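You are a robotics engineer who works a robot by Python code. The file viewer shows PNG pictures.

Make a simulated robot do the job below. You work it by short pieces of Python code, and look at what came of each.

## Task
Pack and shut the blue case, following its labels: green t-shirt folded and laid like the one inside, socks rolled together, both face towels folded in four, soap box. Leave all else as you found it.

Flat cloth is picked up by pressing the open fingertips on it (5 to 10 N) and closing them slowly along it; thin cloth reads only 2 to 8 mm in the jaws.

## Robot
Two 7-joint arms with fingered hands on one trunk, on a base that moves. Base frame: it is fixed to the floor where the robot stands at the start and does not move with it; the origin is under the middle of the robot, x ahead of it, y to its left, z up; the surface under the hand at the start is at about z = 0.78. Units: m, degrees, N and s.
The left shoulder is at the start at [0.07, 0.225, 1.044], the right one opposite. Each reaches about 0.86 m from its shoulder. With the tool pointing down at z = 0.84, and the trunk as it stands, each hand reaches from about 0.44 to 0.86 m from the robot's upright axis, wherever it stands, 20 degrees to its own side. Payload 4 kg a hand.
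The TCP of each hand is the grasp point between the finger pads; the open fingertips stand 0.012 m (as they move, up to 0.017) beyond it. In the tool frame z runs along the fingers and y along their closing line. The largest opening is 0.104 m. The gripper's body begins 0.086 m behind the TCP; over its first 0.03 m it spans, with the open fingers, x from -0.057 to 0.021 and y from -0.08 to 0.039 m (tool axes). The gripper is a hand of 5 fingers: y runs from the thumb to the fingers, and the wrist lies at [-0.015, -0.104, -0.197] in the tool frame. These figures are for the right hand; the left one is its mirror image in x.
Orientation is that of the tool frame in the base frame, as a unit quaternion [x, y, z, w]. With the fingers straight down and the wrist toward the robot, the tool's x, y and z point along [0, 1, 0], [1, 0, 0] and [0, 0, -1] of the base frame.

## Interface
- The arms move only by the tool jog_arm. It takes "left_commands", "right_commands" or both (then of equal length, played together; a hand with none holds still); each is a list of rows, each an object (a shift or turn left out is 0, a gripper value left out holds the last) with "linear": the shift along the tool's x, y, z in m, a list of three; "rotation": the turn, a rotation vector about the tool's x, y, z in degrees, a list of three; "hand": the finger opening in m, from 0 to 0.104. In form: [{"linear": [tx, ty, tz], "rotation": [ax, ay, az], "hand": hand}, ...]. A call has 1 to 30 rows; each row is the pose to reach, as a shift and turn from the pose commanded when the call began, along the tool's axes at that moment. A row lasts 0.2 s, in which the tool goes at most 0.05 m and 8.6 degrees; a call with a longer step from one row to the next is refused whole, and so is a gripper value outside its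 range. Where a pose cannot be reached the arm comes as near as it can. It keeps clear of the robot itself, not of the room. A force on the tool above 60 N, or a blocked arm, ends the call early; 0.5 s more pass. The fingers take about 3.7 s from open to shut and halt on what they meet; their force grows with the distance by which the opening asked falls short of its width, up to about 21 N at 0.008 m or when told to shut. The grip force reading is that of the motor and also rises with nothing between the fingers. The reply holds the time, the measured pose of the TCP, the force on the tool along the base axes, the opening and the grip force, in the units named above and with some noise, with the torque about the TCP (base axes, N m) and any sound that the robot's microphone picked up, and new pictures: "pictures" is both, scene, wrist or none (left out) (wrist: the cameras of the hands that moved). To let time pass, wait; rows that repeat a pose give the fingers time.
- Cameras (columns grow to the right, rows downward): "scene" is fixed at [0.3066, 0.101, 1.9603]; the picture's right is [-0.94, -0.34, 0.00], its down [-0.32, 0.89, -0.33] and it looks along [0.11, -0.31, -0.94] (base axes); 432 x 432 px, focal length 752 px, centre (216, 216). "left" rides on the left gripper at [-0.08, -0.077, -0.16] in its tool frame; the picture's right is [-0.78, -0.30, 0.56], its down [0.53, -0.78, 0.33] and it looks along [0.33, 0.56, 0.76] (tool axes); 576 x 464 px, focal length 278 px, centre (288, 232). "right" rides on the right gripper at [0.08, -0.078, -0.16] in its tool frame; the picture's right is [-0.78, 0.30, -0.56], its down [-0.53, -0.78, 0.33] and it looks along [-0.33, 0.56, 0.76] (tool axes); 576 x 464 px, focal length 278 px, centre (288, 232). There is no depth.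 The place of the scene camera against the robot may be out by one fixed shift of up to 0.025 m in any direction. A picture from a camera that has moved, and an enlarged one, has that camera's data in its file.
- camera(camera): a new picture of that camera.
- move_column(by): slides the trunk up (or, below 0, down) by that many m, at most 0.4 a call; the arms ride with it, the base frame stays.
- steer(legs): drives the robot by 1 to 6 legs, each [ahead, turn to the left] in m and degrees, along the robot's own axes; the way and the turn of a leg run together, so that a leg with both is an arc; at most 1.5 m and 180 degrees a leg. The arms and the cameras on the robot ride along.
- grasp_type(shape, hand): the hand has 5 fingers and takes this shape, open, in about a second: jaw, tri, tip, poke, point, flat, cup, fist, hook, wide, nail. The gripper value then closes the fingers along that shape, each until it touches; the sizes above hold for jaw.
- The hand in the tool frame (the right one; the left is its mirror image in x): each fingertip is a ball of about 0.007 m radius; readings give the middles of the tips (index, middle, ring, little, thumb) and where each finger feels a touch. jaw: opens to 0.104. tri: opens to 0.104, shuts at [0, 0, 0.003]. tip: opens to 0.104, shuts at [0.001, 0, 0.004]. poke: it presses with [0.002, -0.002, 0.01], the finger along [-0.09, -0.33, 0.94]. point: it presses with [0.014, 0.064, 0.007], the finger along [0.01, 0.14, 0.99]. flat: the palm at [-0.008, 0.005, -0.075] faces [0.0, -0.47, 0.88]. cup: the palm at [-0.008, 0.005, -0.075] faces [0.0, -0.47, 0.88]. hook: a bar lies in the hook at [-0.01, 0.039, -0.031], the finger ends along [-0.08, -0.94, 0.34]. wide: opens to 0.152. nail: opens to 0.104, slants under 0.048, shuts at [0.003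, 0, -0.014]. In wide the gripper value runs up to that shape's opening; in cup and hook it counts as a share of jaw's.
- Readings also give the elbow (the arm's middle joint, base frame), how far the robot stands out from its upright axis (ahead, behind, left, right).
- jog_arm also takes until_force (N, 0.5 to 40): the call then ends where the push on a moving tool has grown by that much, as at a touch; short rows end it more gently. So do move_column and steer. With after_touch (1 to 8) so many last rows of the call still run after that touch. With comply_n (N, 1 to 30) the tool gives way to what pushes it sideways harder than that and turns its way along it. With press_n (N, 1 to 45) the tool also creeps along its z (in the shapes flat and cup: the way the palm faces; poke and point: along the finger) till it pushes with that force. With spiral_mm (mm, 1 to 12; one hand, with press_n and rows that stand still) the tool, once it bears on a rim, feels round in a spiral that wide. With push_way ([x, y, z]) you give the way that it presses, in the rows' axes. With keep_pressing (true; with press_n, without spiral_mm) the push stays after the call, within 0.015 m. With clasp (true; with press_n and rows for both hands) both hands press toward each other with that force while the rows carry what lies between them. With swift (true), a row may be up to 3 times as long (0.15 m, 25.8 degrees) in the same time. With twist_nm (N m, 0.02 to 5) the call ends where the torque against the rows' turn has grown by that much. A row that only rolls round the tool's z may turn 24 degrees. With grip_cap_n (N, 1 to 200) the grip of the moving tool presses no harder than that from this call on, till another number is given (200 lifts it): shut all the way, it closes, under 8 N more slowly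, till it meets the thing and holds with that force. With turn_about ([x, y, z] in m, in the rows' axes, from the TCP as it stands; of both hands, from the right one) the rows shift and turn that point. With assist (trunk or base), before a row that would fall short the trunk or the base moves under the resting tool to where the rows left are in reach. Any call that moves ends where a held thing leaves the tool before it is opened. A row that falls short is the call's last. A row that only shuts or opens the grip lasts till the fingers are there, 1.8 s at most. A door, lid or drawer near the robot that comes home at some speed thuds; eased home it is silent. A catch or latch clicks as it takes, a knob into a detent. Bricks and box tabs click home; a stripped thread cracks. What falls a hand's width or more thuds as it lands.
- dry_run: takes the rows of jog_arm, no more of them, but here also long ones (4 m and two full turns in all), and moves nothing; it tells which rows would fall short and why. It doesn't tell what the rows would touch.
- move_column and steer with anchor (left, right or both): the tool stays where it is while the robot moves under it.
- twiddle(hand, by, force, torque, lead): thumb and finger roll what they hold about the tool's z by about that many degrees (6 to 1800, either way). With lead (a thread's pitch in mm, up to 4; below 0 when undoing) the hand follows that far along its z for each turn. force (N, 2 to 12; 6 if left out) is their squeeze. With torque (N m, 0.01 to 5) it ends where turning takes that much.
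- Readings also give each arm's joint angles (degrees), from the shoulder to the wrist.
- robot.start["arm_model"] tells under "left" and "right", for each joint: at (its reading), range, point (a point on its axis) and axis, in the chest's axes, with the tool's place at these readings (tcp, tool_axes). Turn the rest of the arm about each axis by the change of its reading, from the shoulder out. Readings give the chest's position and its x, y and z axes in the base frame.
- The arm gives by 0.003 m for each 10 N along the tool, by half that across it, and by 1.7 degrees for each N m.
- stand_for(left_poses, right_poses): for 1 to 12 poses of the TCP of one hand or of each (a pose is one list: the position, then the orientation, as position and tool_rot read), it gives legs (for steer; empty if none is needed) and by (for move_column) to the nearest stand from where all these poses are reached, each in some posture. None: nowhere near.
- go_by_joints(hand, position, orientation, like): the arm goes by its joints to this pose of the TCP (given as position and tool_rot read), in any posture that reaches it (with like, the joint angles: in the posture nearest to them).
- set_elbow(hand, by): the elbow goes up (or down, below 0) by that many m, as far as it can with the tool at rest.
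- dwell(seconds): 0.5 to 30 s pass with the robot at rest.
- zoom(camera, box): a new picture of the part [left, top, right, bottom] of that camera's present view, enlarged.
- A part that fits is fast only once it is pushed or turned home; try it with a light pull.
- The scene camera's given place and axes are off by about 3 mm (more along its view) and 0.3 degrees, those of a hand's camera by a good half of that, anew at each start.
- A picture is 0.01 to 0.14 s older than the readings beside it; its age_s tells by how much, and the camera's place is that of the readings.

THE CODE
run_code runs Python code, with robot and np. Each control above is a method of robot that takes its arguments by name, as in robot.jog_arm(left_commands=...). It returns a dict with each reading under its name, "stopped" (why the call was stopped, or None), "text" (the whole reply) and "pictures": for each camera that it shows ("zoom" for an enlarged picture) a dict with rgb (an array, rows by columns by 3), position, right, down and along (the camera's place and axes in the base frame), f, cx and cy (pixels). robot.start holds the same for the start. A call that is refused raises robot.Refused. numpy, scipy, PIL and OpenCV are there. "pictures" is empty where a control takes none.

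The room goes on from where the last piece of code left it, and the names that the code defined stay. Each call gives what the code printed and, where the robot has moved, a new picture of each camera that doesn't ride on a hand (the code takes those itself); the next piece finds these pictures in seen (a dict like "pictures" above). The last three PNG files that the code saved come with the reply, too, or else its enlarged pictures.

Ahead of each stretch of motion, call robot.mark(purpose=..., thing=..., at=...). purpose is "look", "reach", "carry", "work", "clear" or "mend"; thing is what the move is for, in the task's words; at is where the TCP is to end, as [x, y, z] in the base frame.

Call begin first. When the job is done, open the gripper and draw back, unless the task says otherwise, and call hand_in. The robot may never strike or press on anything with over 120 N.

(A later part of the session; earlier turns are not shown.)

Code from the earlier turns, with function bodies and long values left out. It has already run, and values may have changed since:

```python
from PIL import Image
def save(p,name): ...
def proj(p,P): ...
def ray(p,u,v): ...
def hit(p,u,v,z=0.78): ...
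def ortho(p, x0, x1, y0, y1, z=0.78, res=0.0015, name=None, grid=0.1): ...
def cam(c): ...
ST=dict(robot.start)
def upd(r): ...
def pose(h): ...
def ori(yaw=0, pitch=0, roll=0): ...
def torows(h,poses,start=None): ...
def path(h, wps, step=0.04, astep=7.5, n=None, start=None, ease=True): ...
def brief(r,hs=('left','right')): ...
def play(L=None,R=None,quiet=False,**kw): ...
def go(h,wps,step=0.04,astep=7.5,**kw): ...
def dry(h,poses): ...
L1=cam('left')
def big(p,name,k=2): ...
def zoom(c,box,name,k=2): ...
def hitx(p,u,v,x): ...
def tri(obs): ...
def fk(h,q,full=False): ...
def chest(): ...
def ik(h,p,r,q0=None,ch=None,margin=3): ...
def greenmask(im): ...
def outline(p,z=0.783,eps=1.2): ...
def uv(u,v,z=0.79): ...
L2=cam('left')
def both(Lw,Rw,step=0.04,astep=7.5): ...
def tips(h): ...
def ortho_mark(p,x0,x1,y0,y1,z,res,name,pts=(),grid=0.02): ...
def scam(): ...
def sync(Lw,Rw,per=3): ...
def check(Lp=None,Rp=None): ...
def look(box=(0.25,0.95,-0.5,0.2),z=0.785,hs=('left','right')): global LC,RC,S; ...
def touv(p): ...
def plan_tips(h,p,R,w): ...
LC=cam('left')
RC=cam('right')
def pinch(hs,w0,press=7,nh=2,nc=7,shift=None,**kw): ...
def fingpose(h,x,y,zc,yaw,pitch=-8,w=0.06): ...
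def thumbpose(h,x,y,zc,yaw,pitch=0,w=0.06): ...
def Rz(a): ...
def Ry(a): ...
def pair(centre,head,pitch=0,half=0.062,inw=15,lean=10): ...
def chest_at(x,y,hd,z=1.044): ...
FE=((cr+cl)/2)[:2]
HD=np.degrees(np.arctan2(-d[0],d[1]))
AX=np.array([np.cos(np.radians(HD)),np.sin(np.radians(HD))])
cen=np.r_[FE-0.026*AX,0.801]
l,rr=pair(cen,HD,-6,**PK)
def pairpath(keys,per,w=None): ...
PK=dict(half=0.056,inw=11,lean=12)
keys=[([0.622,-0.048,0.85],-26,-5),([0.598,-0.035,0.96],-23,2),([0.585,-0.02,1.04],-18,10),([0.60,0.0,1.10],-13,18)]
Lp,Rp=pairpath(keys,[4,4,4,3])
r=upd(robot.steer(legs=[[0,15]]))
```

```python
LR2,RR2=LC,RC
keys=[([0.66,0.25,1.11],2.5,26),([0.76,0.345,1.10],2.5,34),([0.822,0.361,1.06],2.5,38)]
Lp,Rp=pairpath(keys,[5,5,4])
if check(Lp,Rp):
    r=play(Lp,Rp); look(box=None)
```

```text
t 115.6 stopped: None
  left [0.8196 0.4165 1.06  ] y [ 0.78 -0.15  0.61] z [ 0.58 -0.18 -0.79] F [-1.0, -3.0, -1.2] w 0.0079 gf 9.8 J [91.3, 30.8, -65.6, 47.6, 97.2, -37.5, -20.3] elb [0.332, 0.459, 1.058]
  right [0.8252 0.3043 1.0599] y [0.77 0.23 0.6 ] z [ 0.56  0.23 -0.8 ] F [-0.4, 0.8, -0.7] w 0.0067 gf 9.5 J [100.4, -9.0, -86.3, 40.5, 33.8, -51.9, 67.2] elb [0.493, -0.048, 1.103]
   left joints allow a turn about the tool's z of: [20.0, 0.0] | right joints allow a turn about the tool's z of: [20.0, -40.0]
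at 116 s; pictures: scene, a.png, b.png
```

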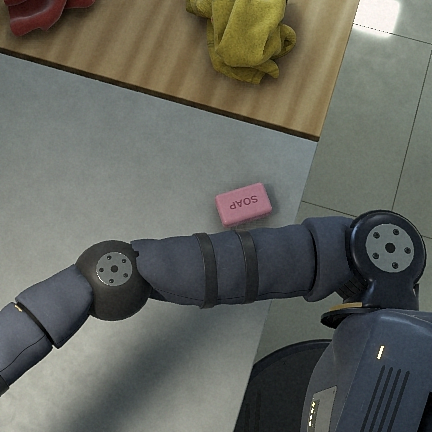

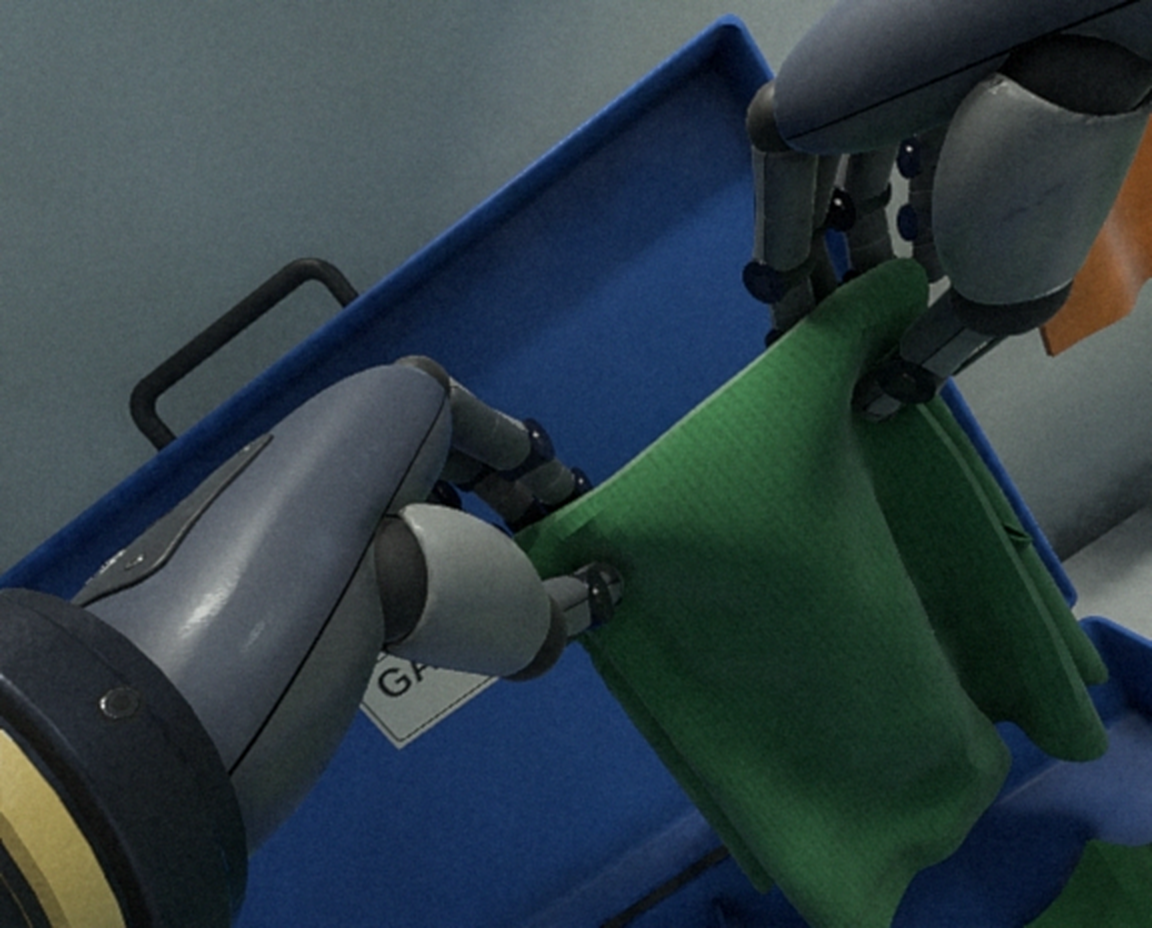

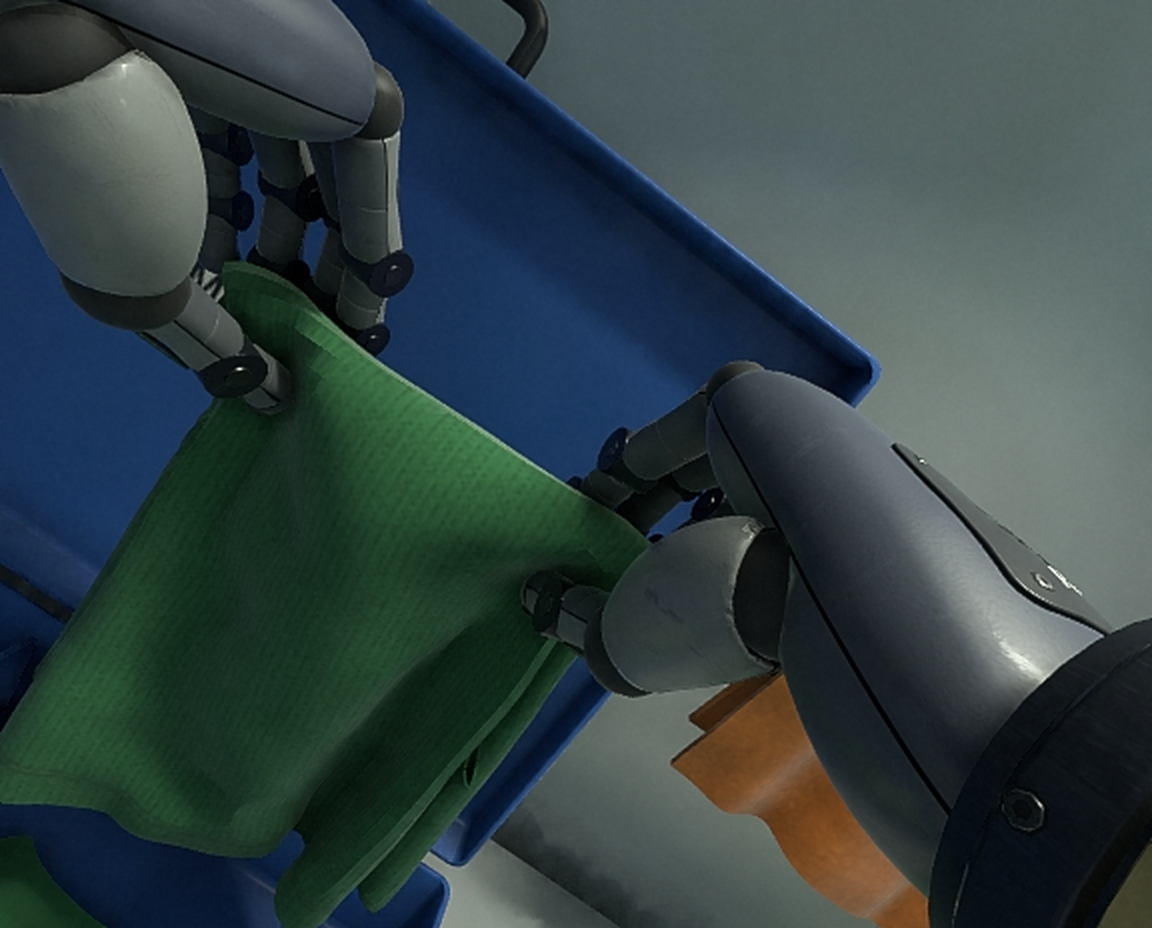

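```python
LR3,RR3=LC,RC
print('hem R',tri([(LC,1090/2,757/2),(RC,300/2,927/2)]))
print('collar R',tri([(LC,1103/2,682/2),(RC,374/2,911/2)]))
print('notch',tri([(LC,1000/2,722/2),(RC,296/2,832/2)]))
print('sample collar R',tri([(LC,1089/2,840/2),(L2,686/2,295/2)]))
print('lid corner',tri([(LC,730/2,17/2),(RC,880/2,366/2),(LR2,332/2,239/2),(RR2,618/2,70/2)]))
print('handle foot R',tri([(LC,350/2,299/2),(RC,516/2,72/2),(LR2,125/2,397/2)]))
print('handle corner R',tri([(LC,308/2,268/2),(LR2,88/2,377/2)]))
print('handle corner L',tri([(LC,141/2,405/2),(L2,132/2,92/2)]))
print('handle foot L',tri([(LC,166/2,442/2),(L2,163/2,126/2),(LR2,18/2,481/2)]))
```

```text
hem R (array([0.82489531, 0.29417207, 0.83786663]), [0.0027, 0.0027])
collar R (array([0.83060293, 0.27218637, 0.86558378]), [0.0026, 0.0026])
notch (array([0.81943354, 0.32224664, 0.8928965 ]), [0.0025, 0.0025])
sample collar R (array([0.82674015, 0.3117589 , 0.79224014]), [0.0013, 0.0013])
lid corner (array([0.92027038, 0.24171084, 1.18363175]), [0.0009, 0.0012, 0.0012, 0.0009])
handle foot R (array([0.91491614, 0.44398849, 1.18740748]), [0.0008, 0.0005, 0.0011])
handle corner R (array([0.92458167, 0.45274326, 1.21074132]), [0.0002, 0.0002])
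handle corner L (array([0.91689585, 0.54863348, 1.20897429]), [0.0034, 0.0034])
handle foot L (array([0.90650206, 0.54862307, 1.1878024 ]), [0.0012, 0.0009, 0.0006])
at 116 s; pictures: none, as the robot has not moved
```

```python
keys=[([0.803,0.361,1.018],2.5,36),([0.752,0.359,0.985],2.5,32),([0.695,0.356,0.925],2.5,24)]
Lp,Rp=pairpath(keys,[3,4,5])
if check(Lp,Rp):
    r=play(Lp,Rp); look(box=None)
```

```text
t 119.9 stopped: None
  left [0.6921 0.4123 0.9252] y [ 0.9  -0.15  0.4 ] z [ 0.37 -0.18 -0.91] F [-0.1, -4.2, 0.8] w 0.0065 gf 9.2 J [81.9, 53.8, -74.7, 84.2, 86.5, -37.4, 4.6] elb [0.225, 0.536, 1.019]
  right [0.6979 0.2999 0.9246] y [0.89 0.23 0.4 ] z [ 0.36  0.22 -0.91] F [-0.9, 1.9, -1.8] w 0.0061 gf 9.4 J [91.3, -0.5, -88.8, 74.1, 32.0, -72.3, 85.4] elb [0.518, -0.092, 1.052]
   left joints allow a turn about the tool's z of: [80.0, -160.0] | right joints allow a turn about the tool's z of: [50.0, -60.0]
at 120 s; pictures: scene, a.png, b.png
```

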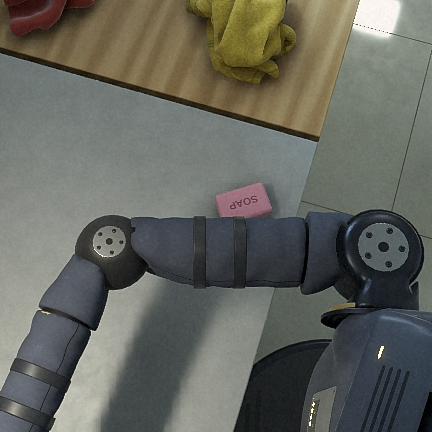

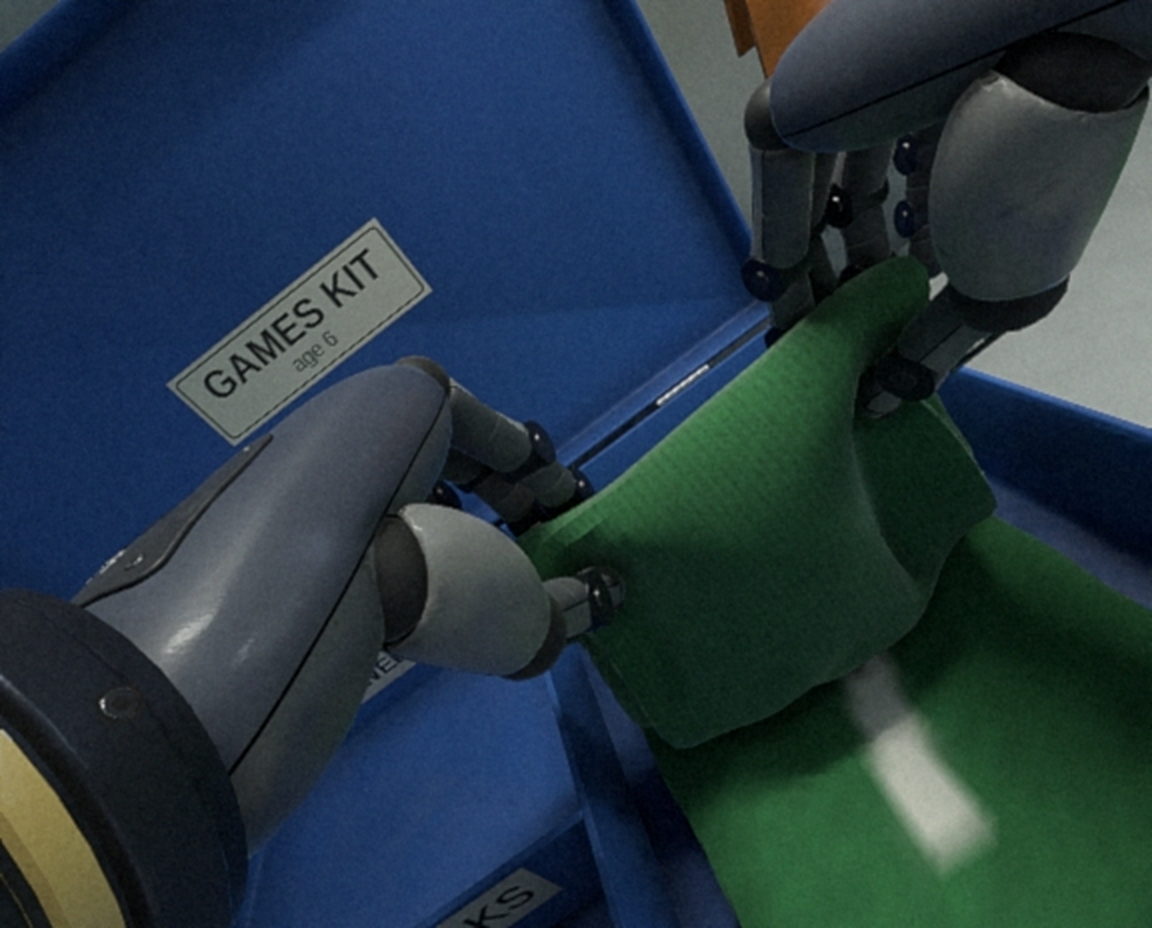

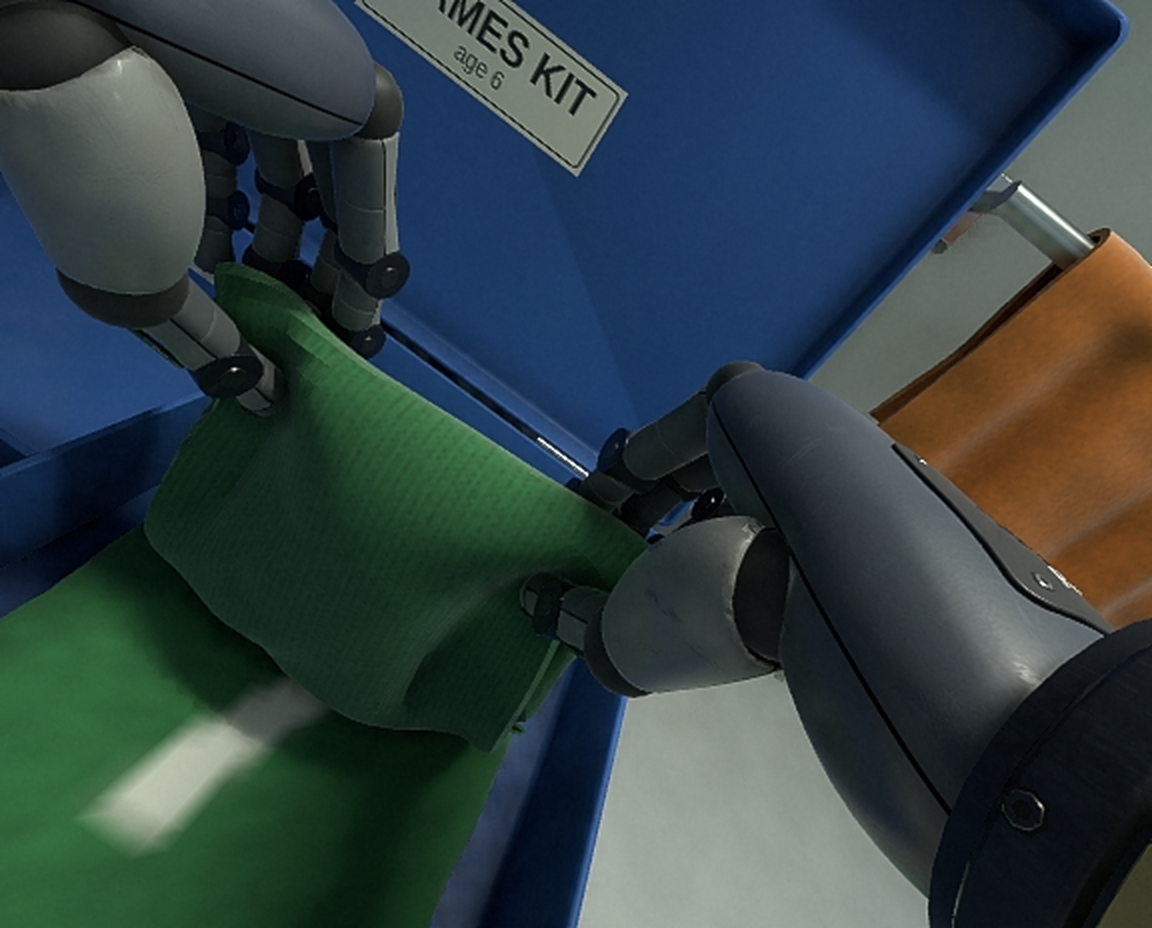

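```python
print(tri([(LC,682/2,747/2),(RC,148/2,540/2)]),tri([(LC,996/2,510/2),(RC,492/2,750/2)]))
keys=[([0.648,0.353,0.878],2.5,14),([0.612,0.351,0.836],2.5,5)]
Lp,Rp=pairpath(keys,[5,5])
if check(Lp,Rp):
    r=play(Lp,Rp); look(box=None)
```

```text
(array([0.67219342, 0.42922747, 0.83442114]), [0.0022, 0.0022]) (array([0.68866743, 0.27255449, 0.83163458]), [0.0008, 0.0008])
t 122.4 stopped: None
  left [0.6093 0.4066 0.8381] y [ 0.99 -0.15  0.09] z [ 0.05 -0.21 -0.98] F [-1.9, -1.5, 2.0] w 0.0057 gf 14.0 J [79.8, 59.1, -79.9, 91.2, 89.6, -48.4, 9.7] elb [0.196, 0.547, 1.013]
  right [0.614  0.2954 0.8372] y [0.97 0.23 0.09] z [ 0.04  0.21 -0.98] F [2.0, 1.7, 3.4] w 0.0057 gf 13.5 J [84.4, 0.0, -87.5, 80.4, 43.1, -76.7, 89.4] elb [0.517, -0.095, 1.011]
   left joints allow a turn about the tool's z of: [100.0, -170.0] | right joints allow a turn about the tool's z of: [50.0, -130.0]
at 123 s; pictures: scene, a.png, b.png
```

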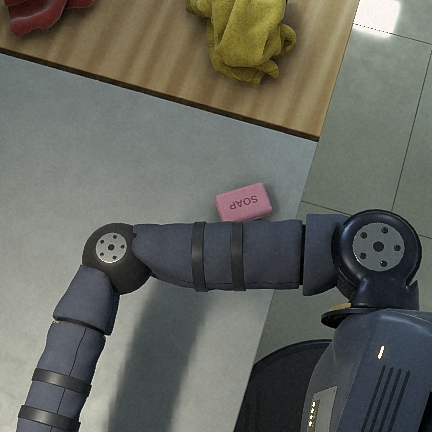

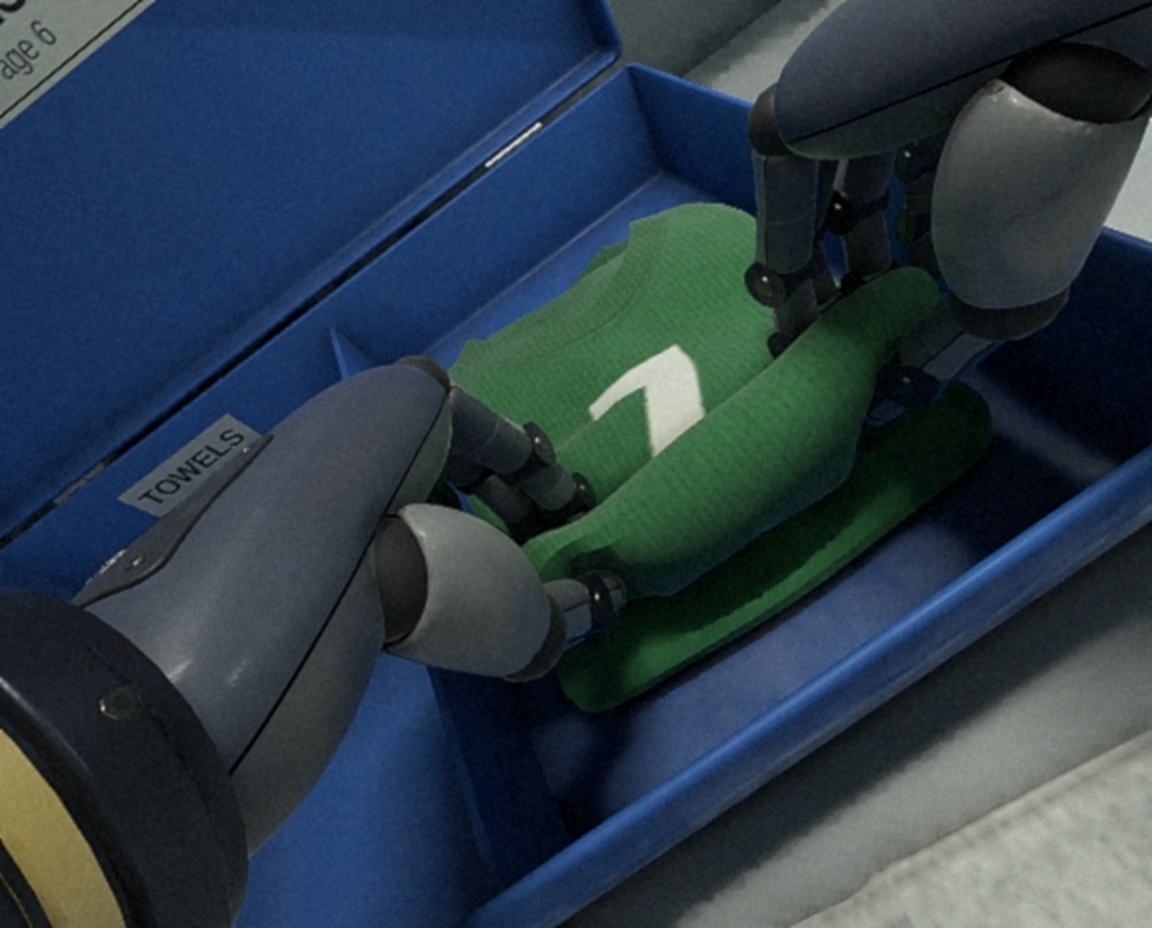

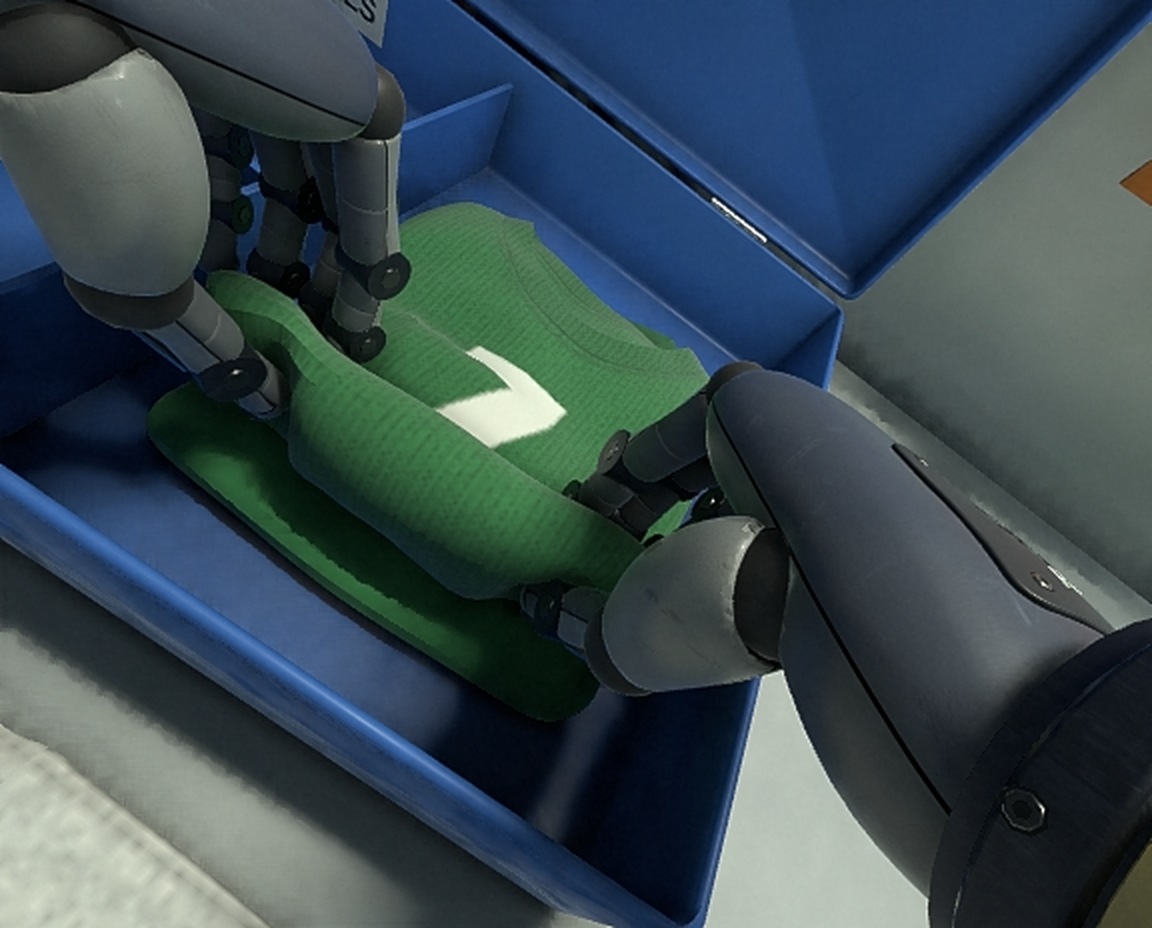

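```python
keys=[([0.598,0.350,0.846],2.5,5)]
Lp,Rp=pairpath(keys,[3]); r=play(Lp,Rp,quiet=True)
robot.mark(purpose='clear',thing='green t-shirt',at=[0.60,0.406,0.86])
keys=[([0.600,0.350,0.850],2.5,0,0.04)]
Lp,Rp=pairpath(keys,[6]); r=play(Lp,Rp); look(box=None)
```

```text
t 127.6 stopped: None
  left [0.598  0.4058 0.8497] y [ 0.99 -0.15  0.  ] z [-0.03 -0.21 -0.98] F [-3.2, 0.9, -0.3] w 0.0411 gf 0.0 J [82.0, 58.5, -79.4, 90.6, 91.7, -55.4, 10.5] elb [0.2, 0.546, 1.02]
  right [0.6018 0.2944 0.8497] y [0.97 0.23 0.  ] z [-0.05  0.2  -0.98] F [-1.0, 1.0, 1.3] w 0.0394 gf 0.1 J [85.0, -0.4, -84.2, 79.7, 48.6, -79.2, 86.9] elb [0.517, -0.093, 1.016]
   left joints allow a turn about the tool's z of: [100.0, -160.0] | right joints allow a turn about the tool's z of: [50.0, -120.0]
at 128 s; pictures: scene, a.png, b.png
```

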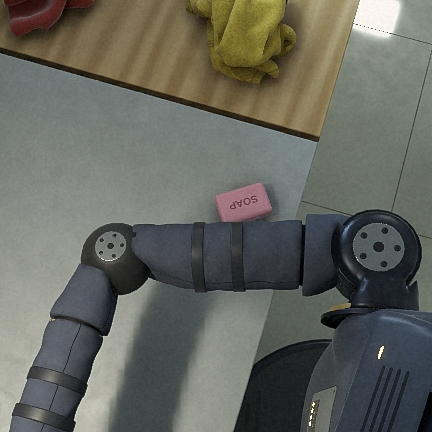

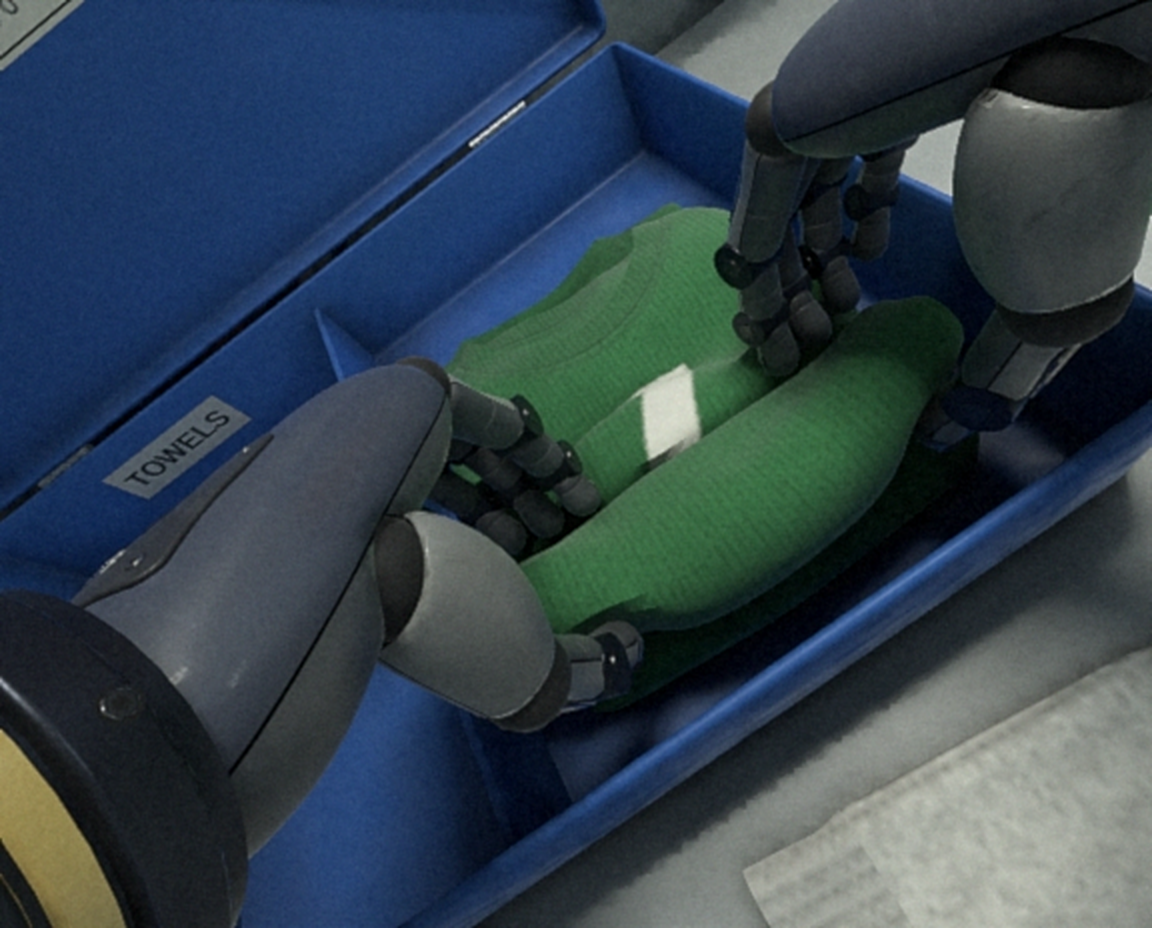

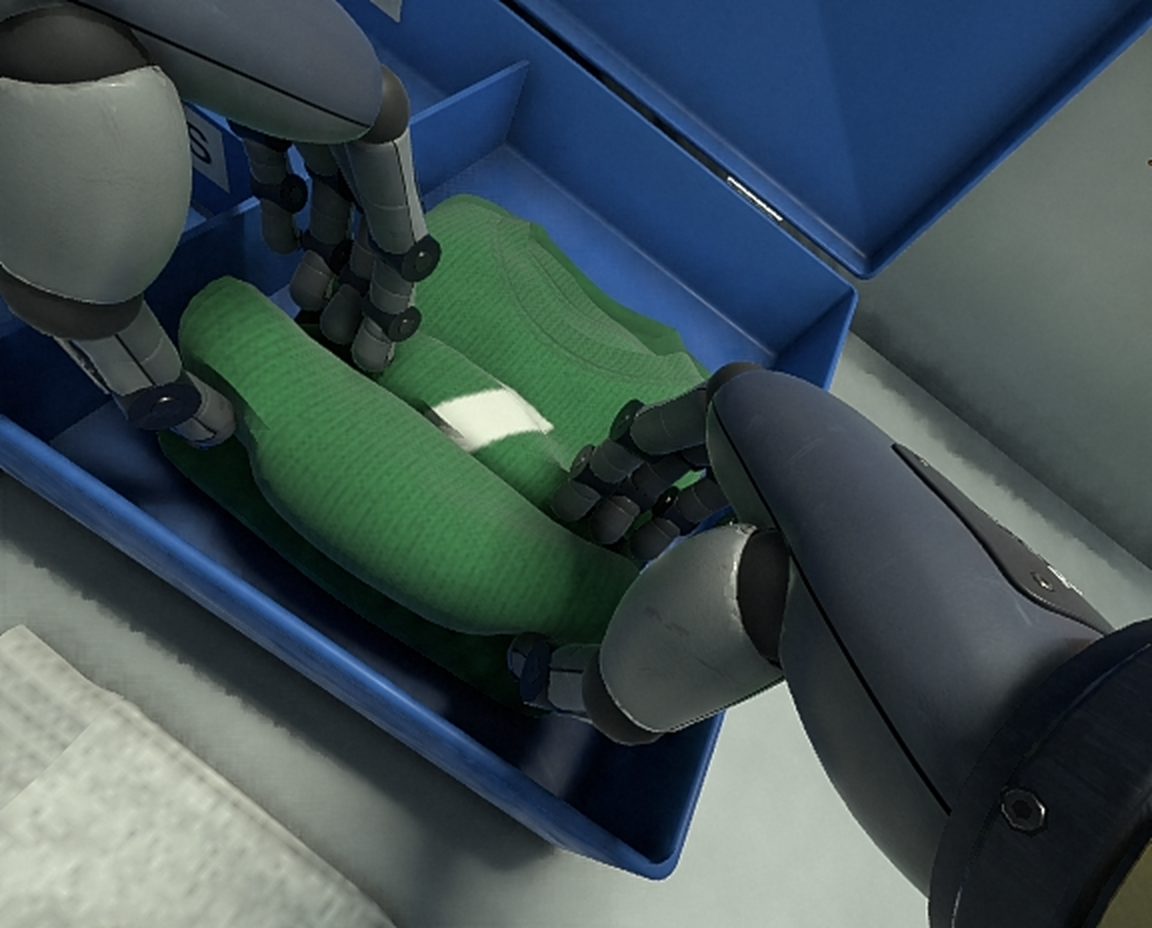

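```python
def pairf(fx,fy,fz,pitch,w,head=2.5):
    G=Rz(head)*Ry(-pitch); c=np.array([fx,fy,fz])-G.apply([w/2+0.007,0,-0.004])
    return (c.tolist(),head,pitch,w)
keys=[pairf(0.626,0.351,0.847,-16,0.055),pairf(0.622,0.351,0.848,-26,0.06),pairf(0.590,0.350,0.846,-28,0.06)]
Lp,Rp=pairpath(keys,[3,2,4])
if check(Lp,Rp):
    robot.mark(purpose='work',thing='green t-shirt, lay its edge flat',at=Lp[-1][0].tolist())
    r=play(Lp,Rp); look(box=None)
```

```text
t 129.8 stopped: None
  left [0.5561 0.4047 0.8664] y [ 0.87 -0.15 -0.46] z [-0.49 -0.22 -0.84] F [-0.9, -1.8, 0.4] w 0.058 gf 0.1 J [90.6, 48.2, -84.1, 74.8, 102.5, -85.2, 11.3] elb [0.256, 0.521, 1.045]
  right [0.5619 0.2924 0.8676] y [ 0.85  0.24 -0.47] z [-0.51  0.18 -0.84] F [-1.1, 1.3, -0.1] w 0.0594 gf 0.0 J [91.7, -1.5, -85.2, 66.3, 85.4, -77.6, 77.4] elb [0.516, -0.087, 1.051]
   left joints allow a turn about the tool's z of: [70.0, -120.0] | right joints allow a turn about the tool's z of: [40.0, -110.0]
at 130 s; pictures: scene, a.png, b.png
```

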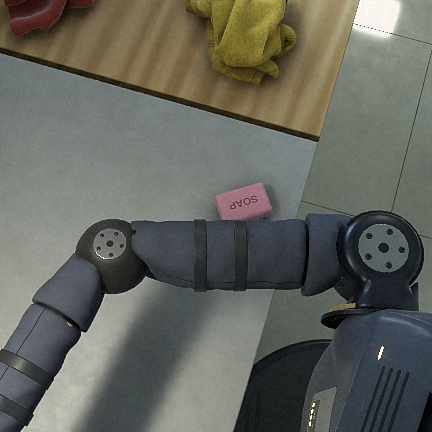

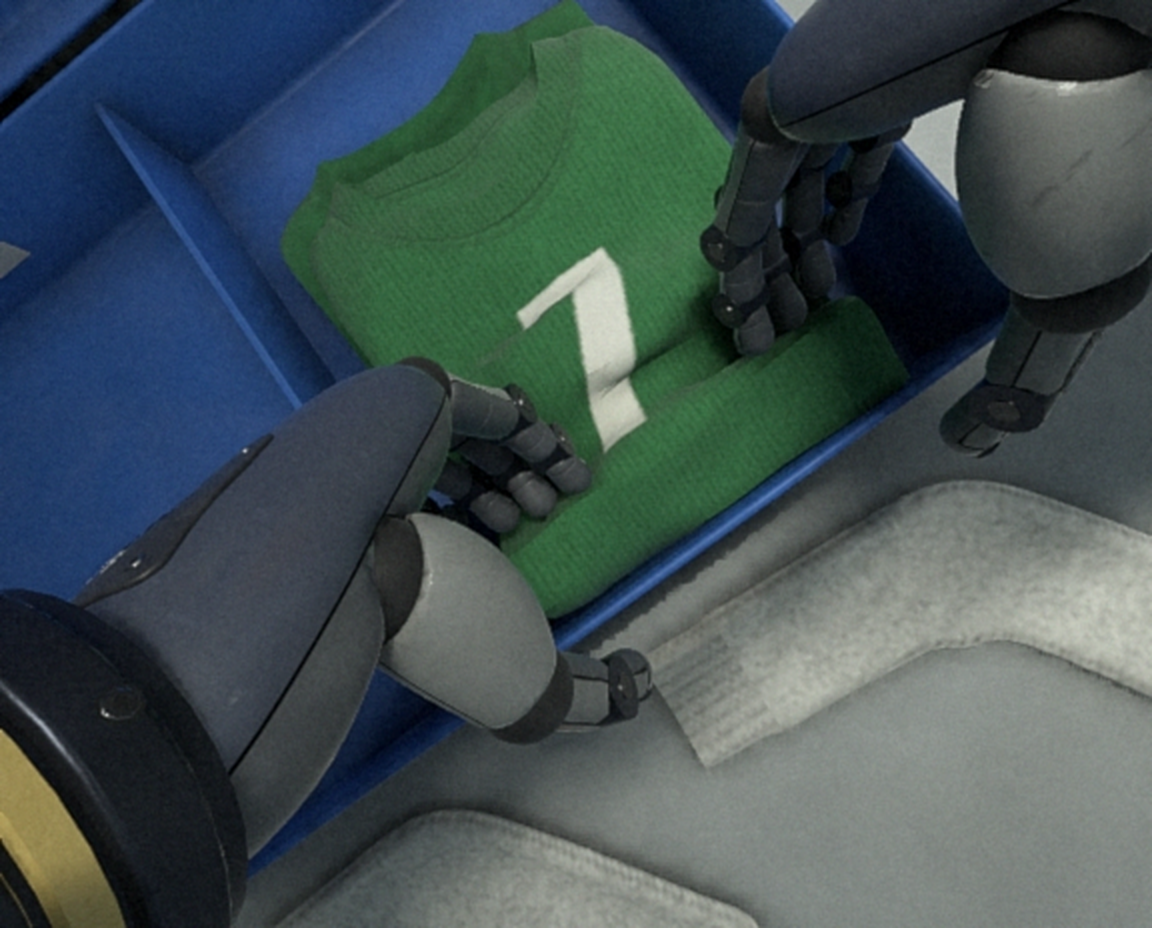

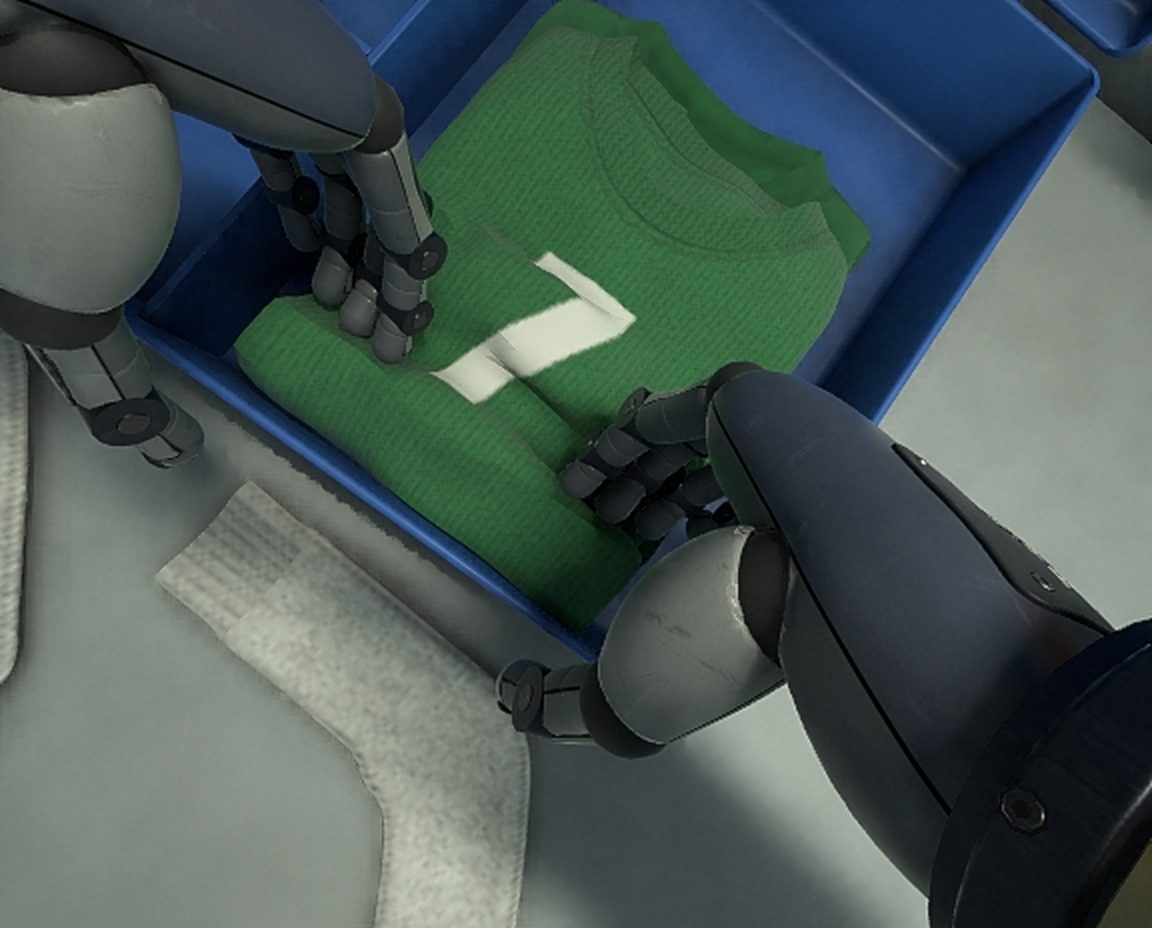

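```python
def T2(a,b): 
    X,e=tri([(LC,a[0]/2,a[1]/2),(RC,b[0]/2,b[1]/2)]); return np.round(X,3),e[0]
for n,a,b in [('7 top right',(603,249),(635,319)),('7 top left',(517,313),(548,252)),('7 foot L',(604,450),(432,375)),('7 foot R',(646,418),(476,402)),('7 inner',(572,292),(581,296)),('7 mid R',(636,362),(523,376)),('collar R',(532,41),(818,203)),('collar L',(334,184),(637,38)),('sample collar R',(476,35),(821,151)),('fold R',(906,378),(585,627)),('fold L',(552,617),(237,348))]:
    print(n,T2(a,b))
```

```text
7 top right (array([0.663, 0.33 , 0.825]), 0.0001)
7 top left (array([0.659, 0.376, 0.831]), 0.0005)
7 foot L (array([0.588, 0.377, 0.835]), 0.0015)
7 foot R (array([0.59 , 0.357, 0.838]), 0.0007)
7 inner (array([0.651, 0.352, 0.837]), 0.0001)
7 mid R (array([0.609, 0.348, 0.846]), 0.0009)
collar R (array([0.775, 0.297, 0.811]), 0.0001)
collar L (array([0.775, 0.414, 0.813]), 0.0004)
sample collar R (array([0.817, 0.311, 0.788]), 0.0008)
fold R (array([0.547, 0.265, 0.832]), 0.0002)
fold L (array([0.549, 0.425, 0.862]), 0.0009)
at 130 s; pictures: none, as the robot has not moved
```

```python
keys=[pairf(0.615,0.351,0.875,-22,0.05),pairf(0.688,0.353,0.85,-16,0.05),pairf(0.695,0.353,0.820,-16,0.05),pairf(0.738,0.357,0.818,-14,0.05),pairf(0.738,0.357,0.87,-10,0.05)]
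Lp,Rp=pairpath(keys,[2,3,2,6,3])
if check(Lp,Rp):
    robot.mark(purpose='work',thing='green t-shirt, smooth it in the case',at=Lp[-1][0].tolist())
    r=play(Lp,Rp); look(box=None)
```

```text
t 133.7 stopped: None
  left [0.7052 0.4114 0.8803] y [ 0.97 -0.15 -0.17] z [-0.2  -0.21 -0.96] F [-0.2, -1.9, 1.1] w 0.0508 gf 0.0 J [89.7, 29.6, -79.3, 43.3, 98.6, -72.1, -6.3] elb [0.338, 0.453, 1.048]
  right [0.7094 0.2991 0.8794] y [ 0.96  0.23 -0.17] z [-0.22  0.2  -0.96] F [0.8, 0.5, 0.2] w 0.0508 gf 0.0 J [92.1, -9.3, -85.5, 39.0, 73.7, -67.6, 57.8] elb [0.497, -0.045, 1.06]
   left joints allow a turn about the tool's z of: [20.0, -80.0] | right joints allow a turn about the tool's z of: [10.0, -60.0]
at 134 s; pictures: scene, a.png, b.png
```

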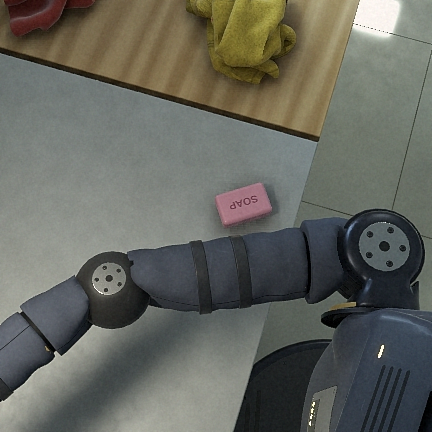

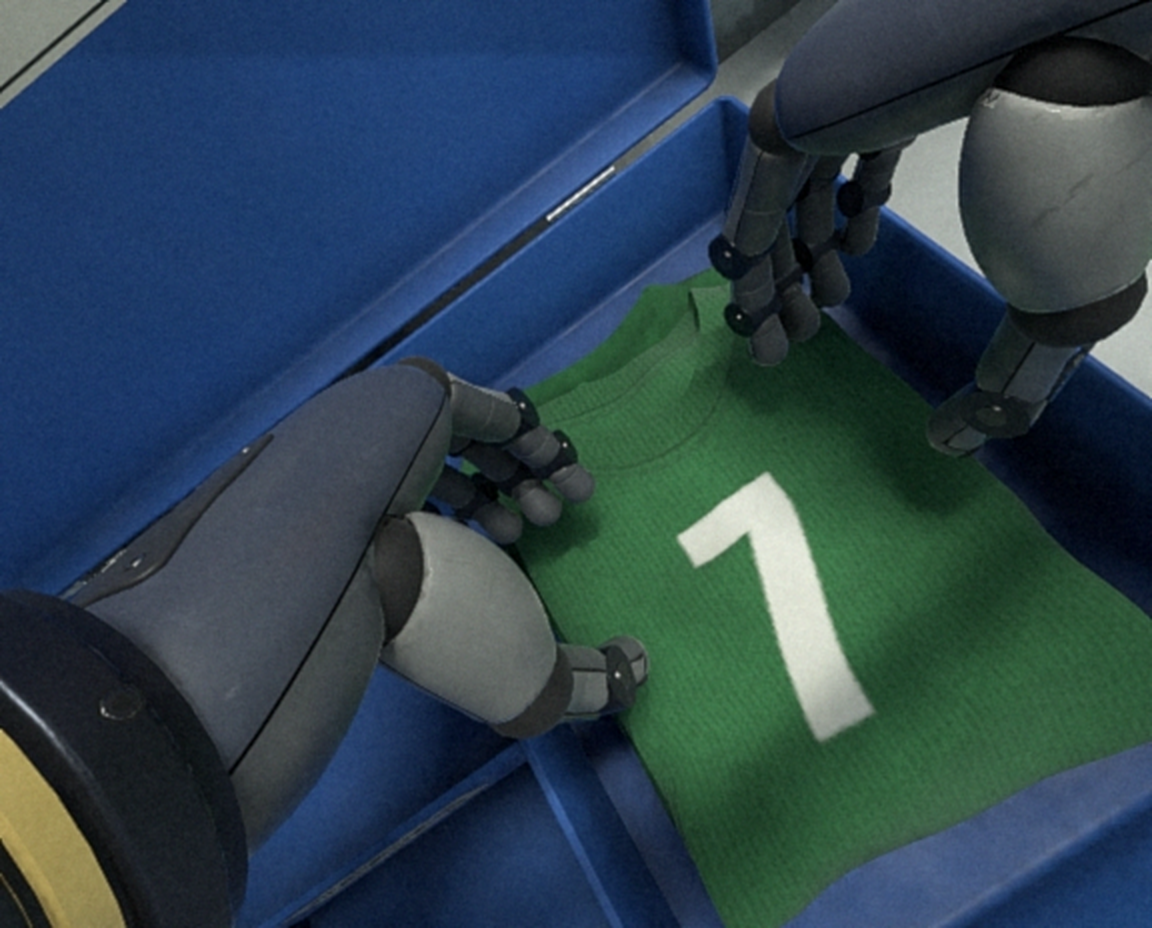

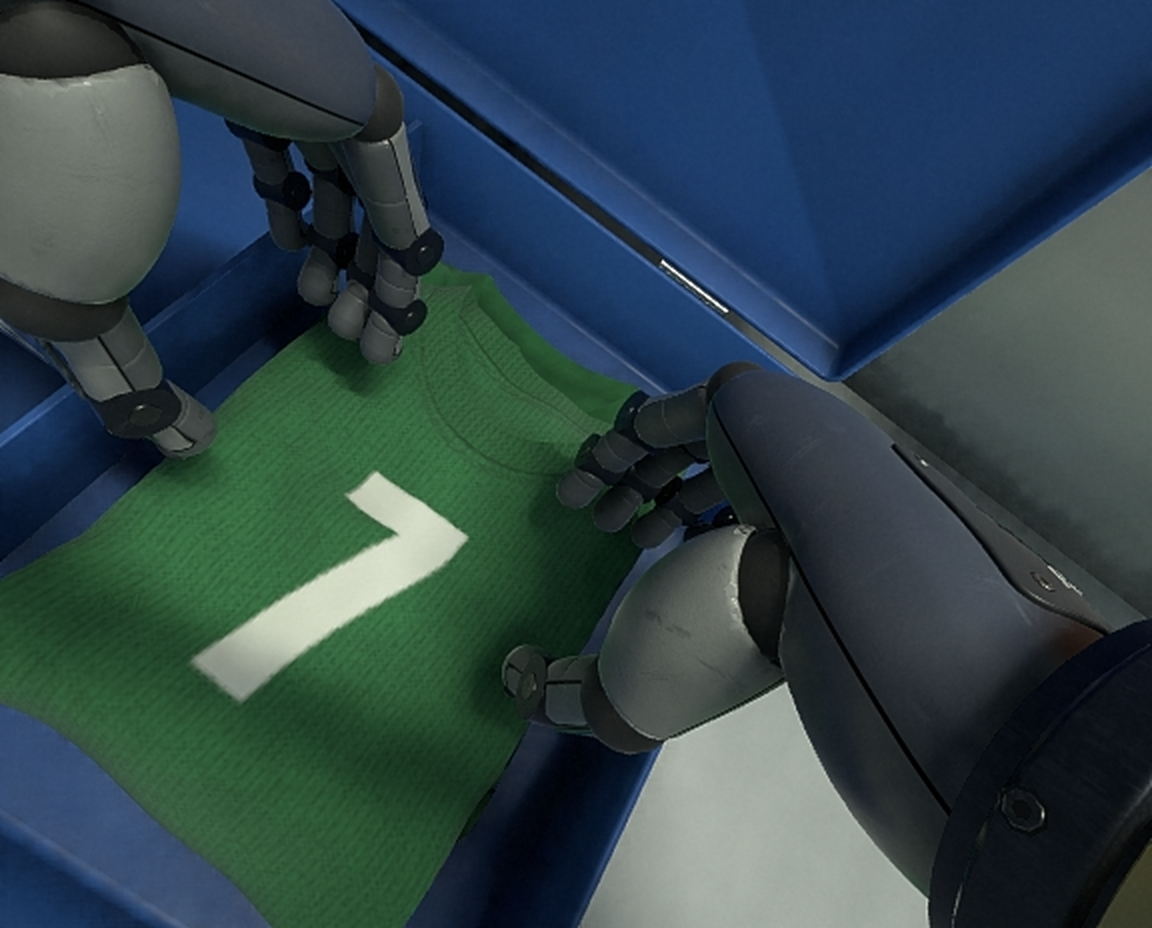

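```python
print('collar R',T2((691,288),(604,432)),'collar L?',hit(RC,470/2,287/2,0.812))
robot.mark(purpose='reach',thing='socks',at=[0.43,0.47,0.90])
Lp,Rp=both([([0.60,0.44,0.93],ori(5),0.055),([0.43,0.50,0.91],ori(33),0.055)],[([0.62,0.24,0.94],ori(25),0.055),([0.52,0.03,0.93],ori(55),0.055)])
if check(Lp,Rp):
    r=play(Lp,Rp); look(box=None)
    I1=ortho(L1,0.27,0.57,0.08,0.76,0.785,0.0006,None,0.05); I2=ortho(RC,0.27,0.57,0.08,0.76,0.785,0.0006,None,0.05)
    W=Image.new('RGB',(I1.width,I1.height*2)); W.paste(I1,(0,0)); W.paste(I2,(0,I1.height)); W.save('c.png')
```

```text
collar R (array([0.774, 0.318, 0.868]), 0.0067) collar L? [0.81653987 0.41603072 0.812     ]
t 136.2 stopped: None
  left [0.429  0.5011 0.908 ] y [0.84 0.54 0.  ] z [ 0. -0. -1.] F [-1.6, -1.9, -0.5] w 0.0536 gf 0.2 J [97.7, 85.8, -85.4, 124.2, 66.6, -79.0, 57.2] elb [0.046, 0.563, 1.05]
  right [0.5202 0.0302 0.9301] y [0.58 0.82 0.01] z [ 0.01  0.01 -1.  ] F [0.6, 0.5, 2.0] w 0.0539 gf 0.1 J [101.7, 50.0, -85.1, 129.6, 79.2, -67.8, 44.6] elb [0.482, -0.374, 1.09]
   left joints allow a turn about the tool's z of: [210.0, -130.0] | right joints allow a turn about the tool's z of: [170.0, -210.0]
at 136 s; pictures: scene, a.png, b.png, c.png
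```

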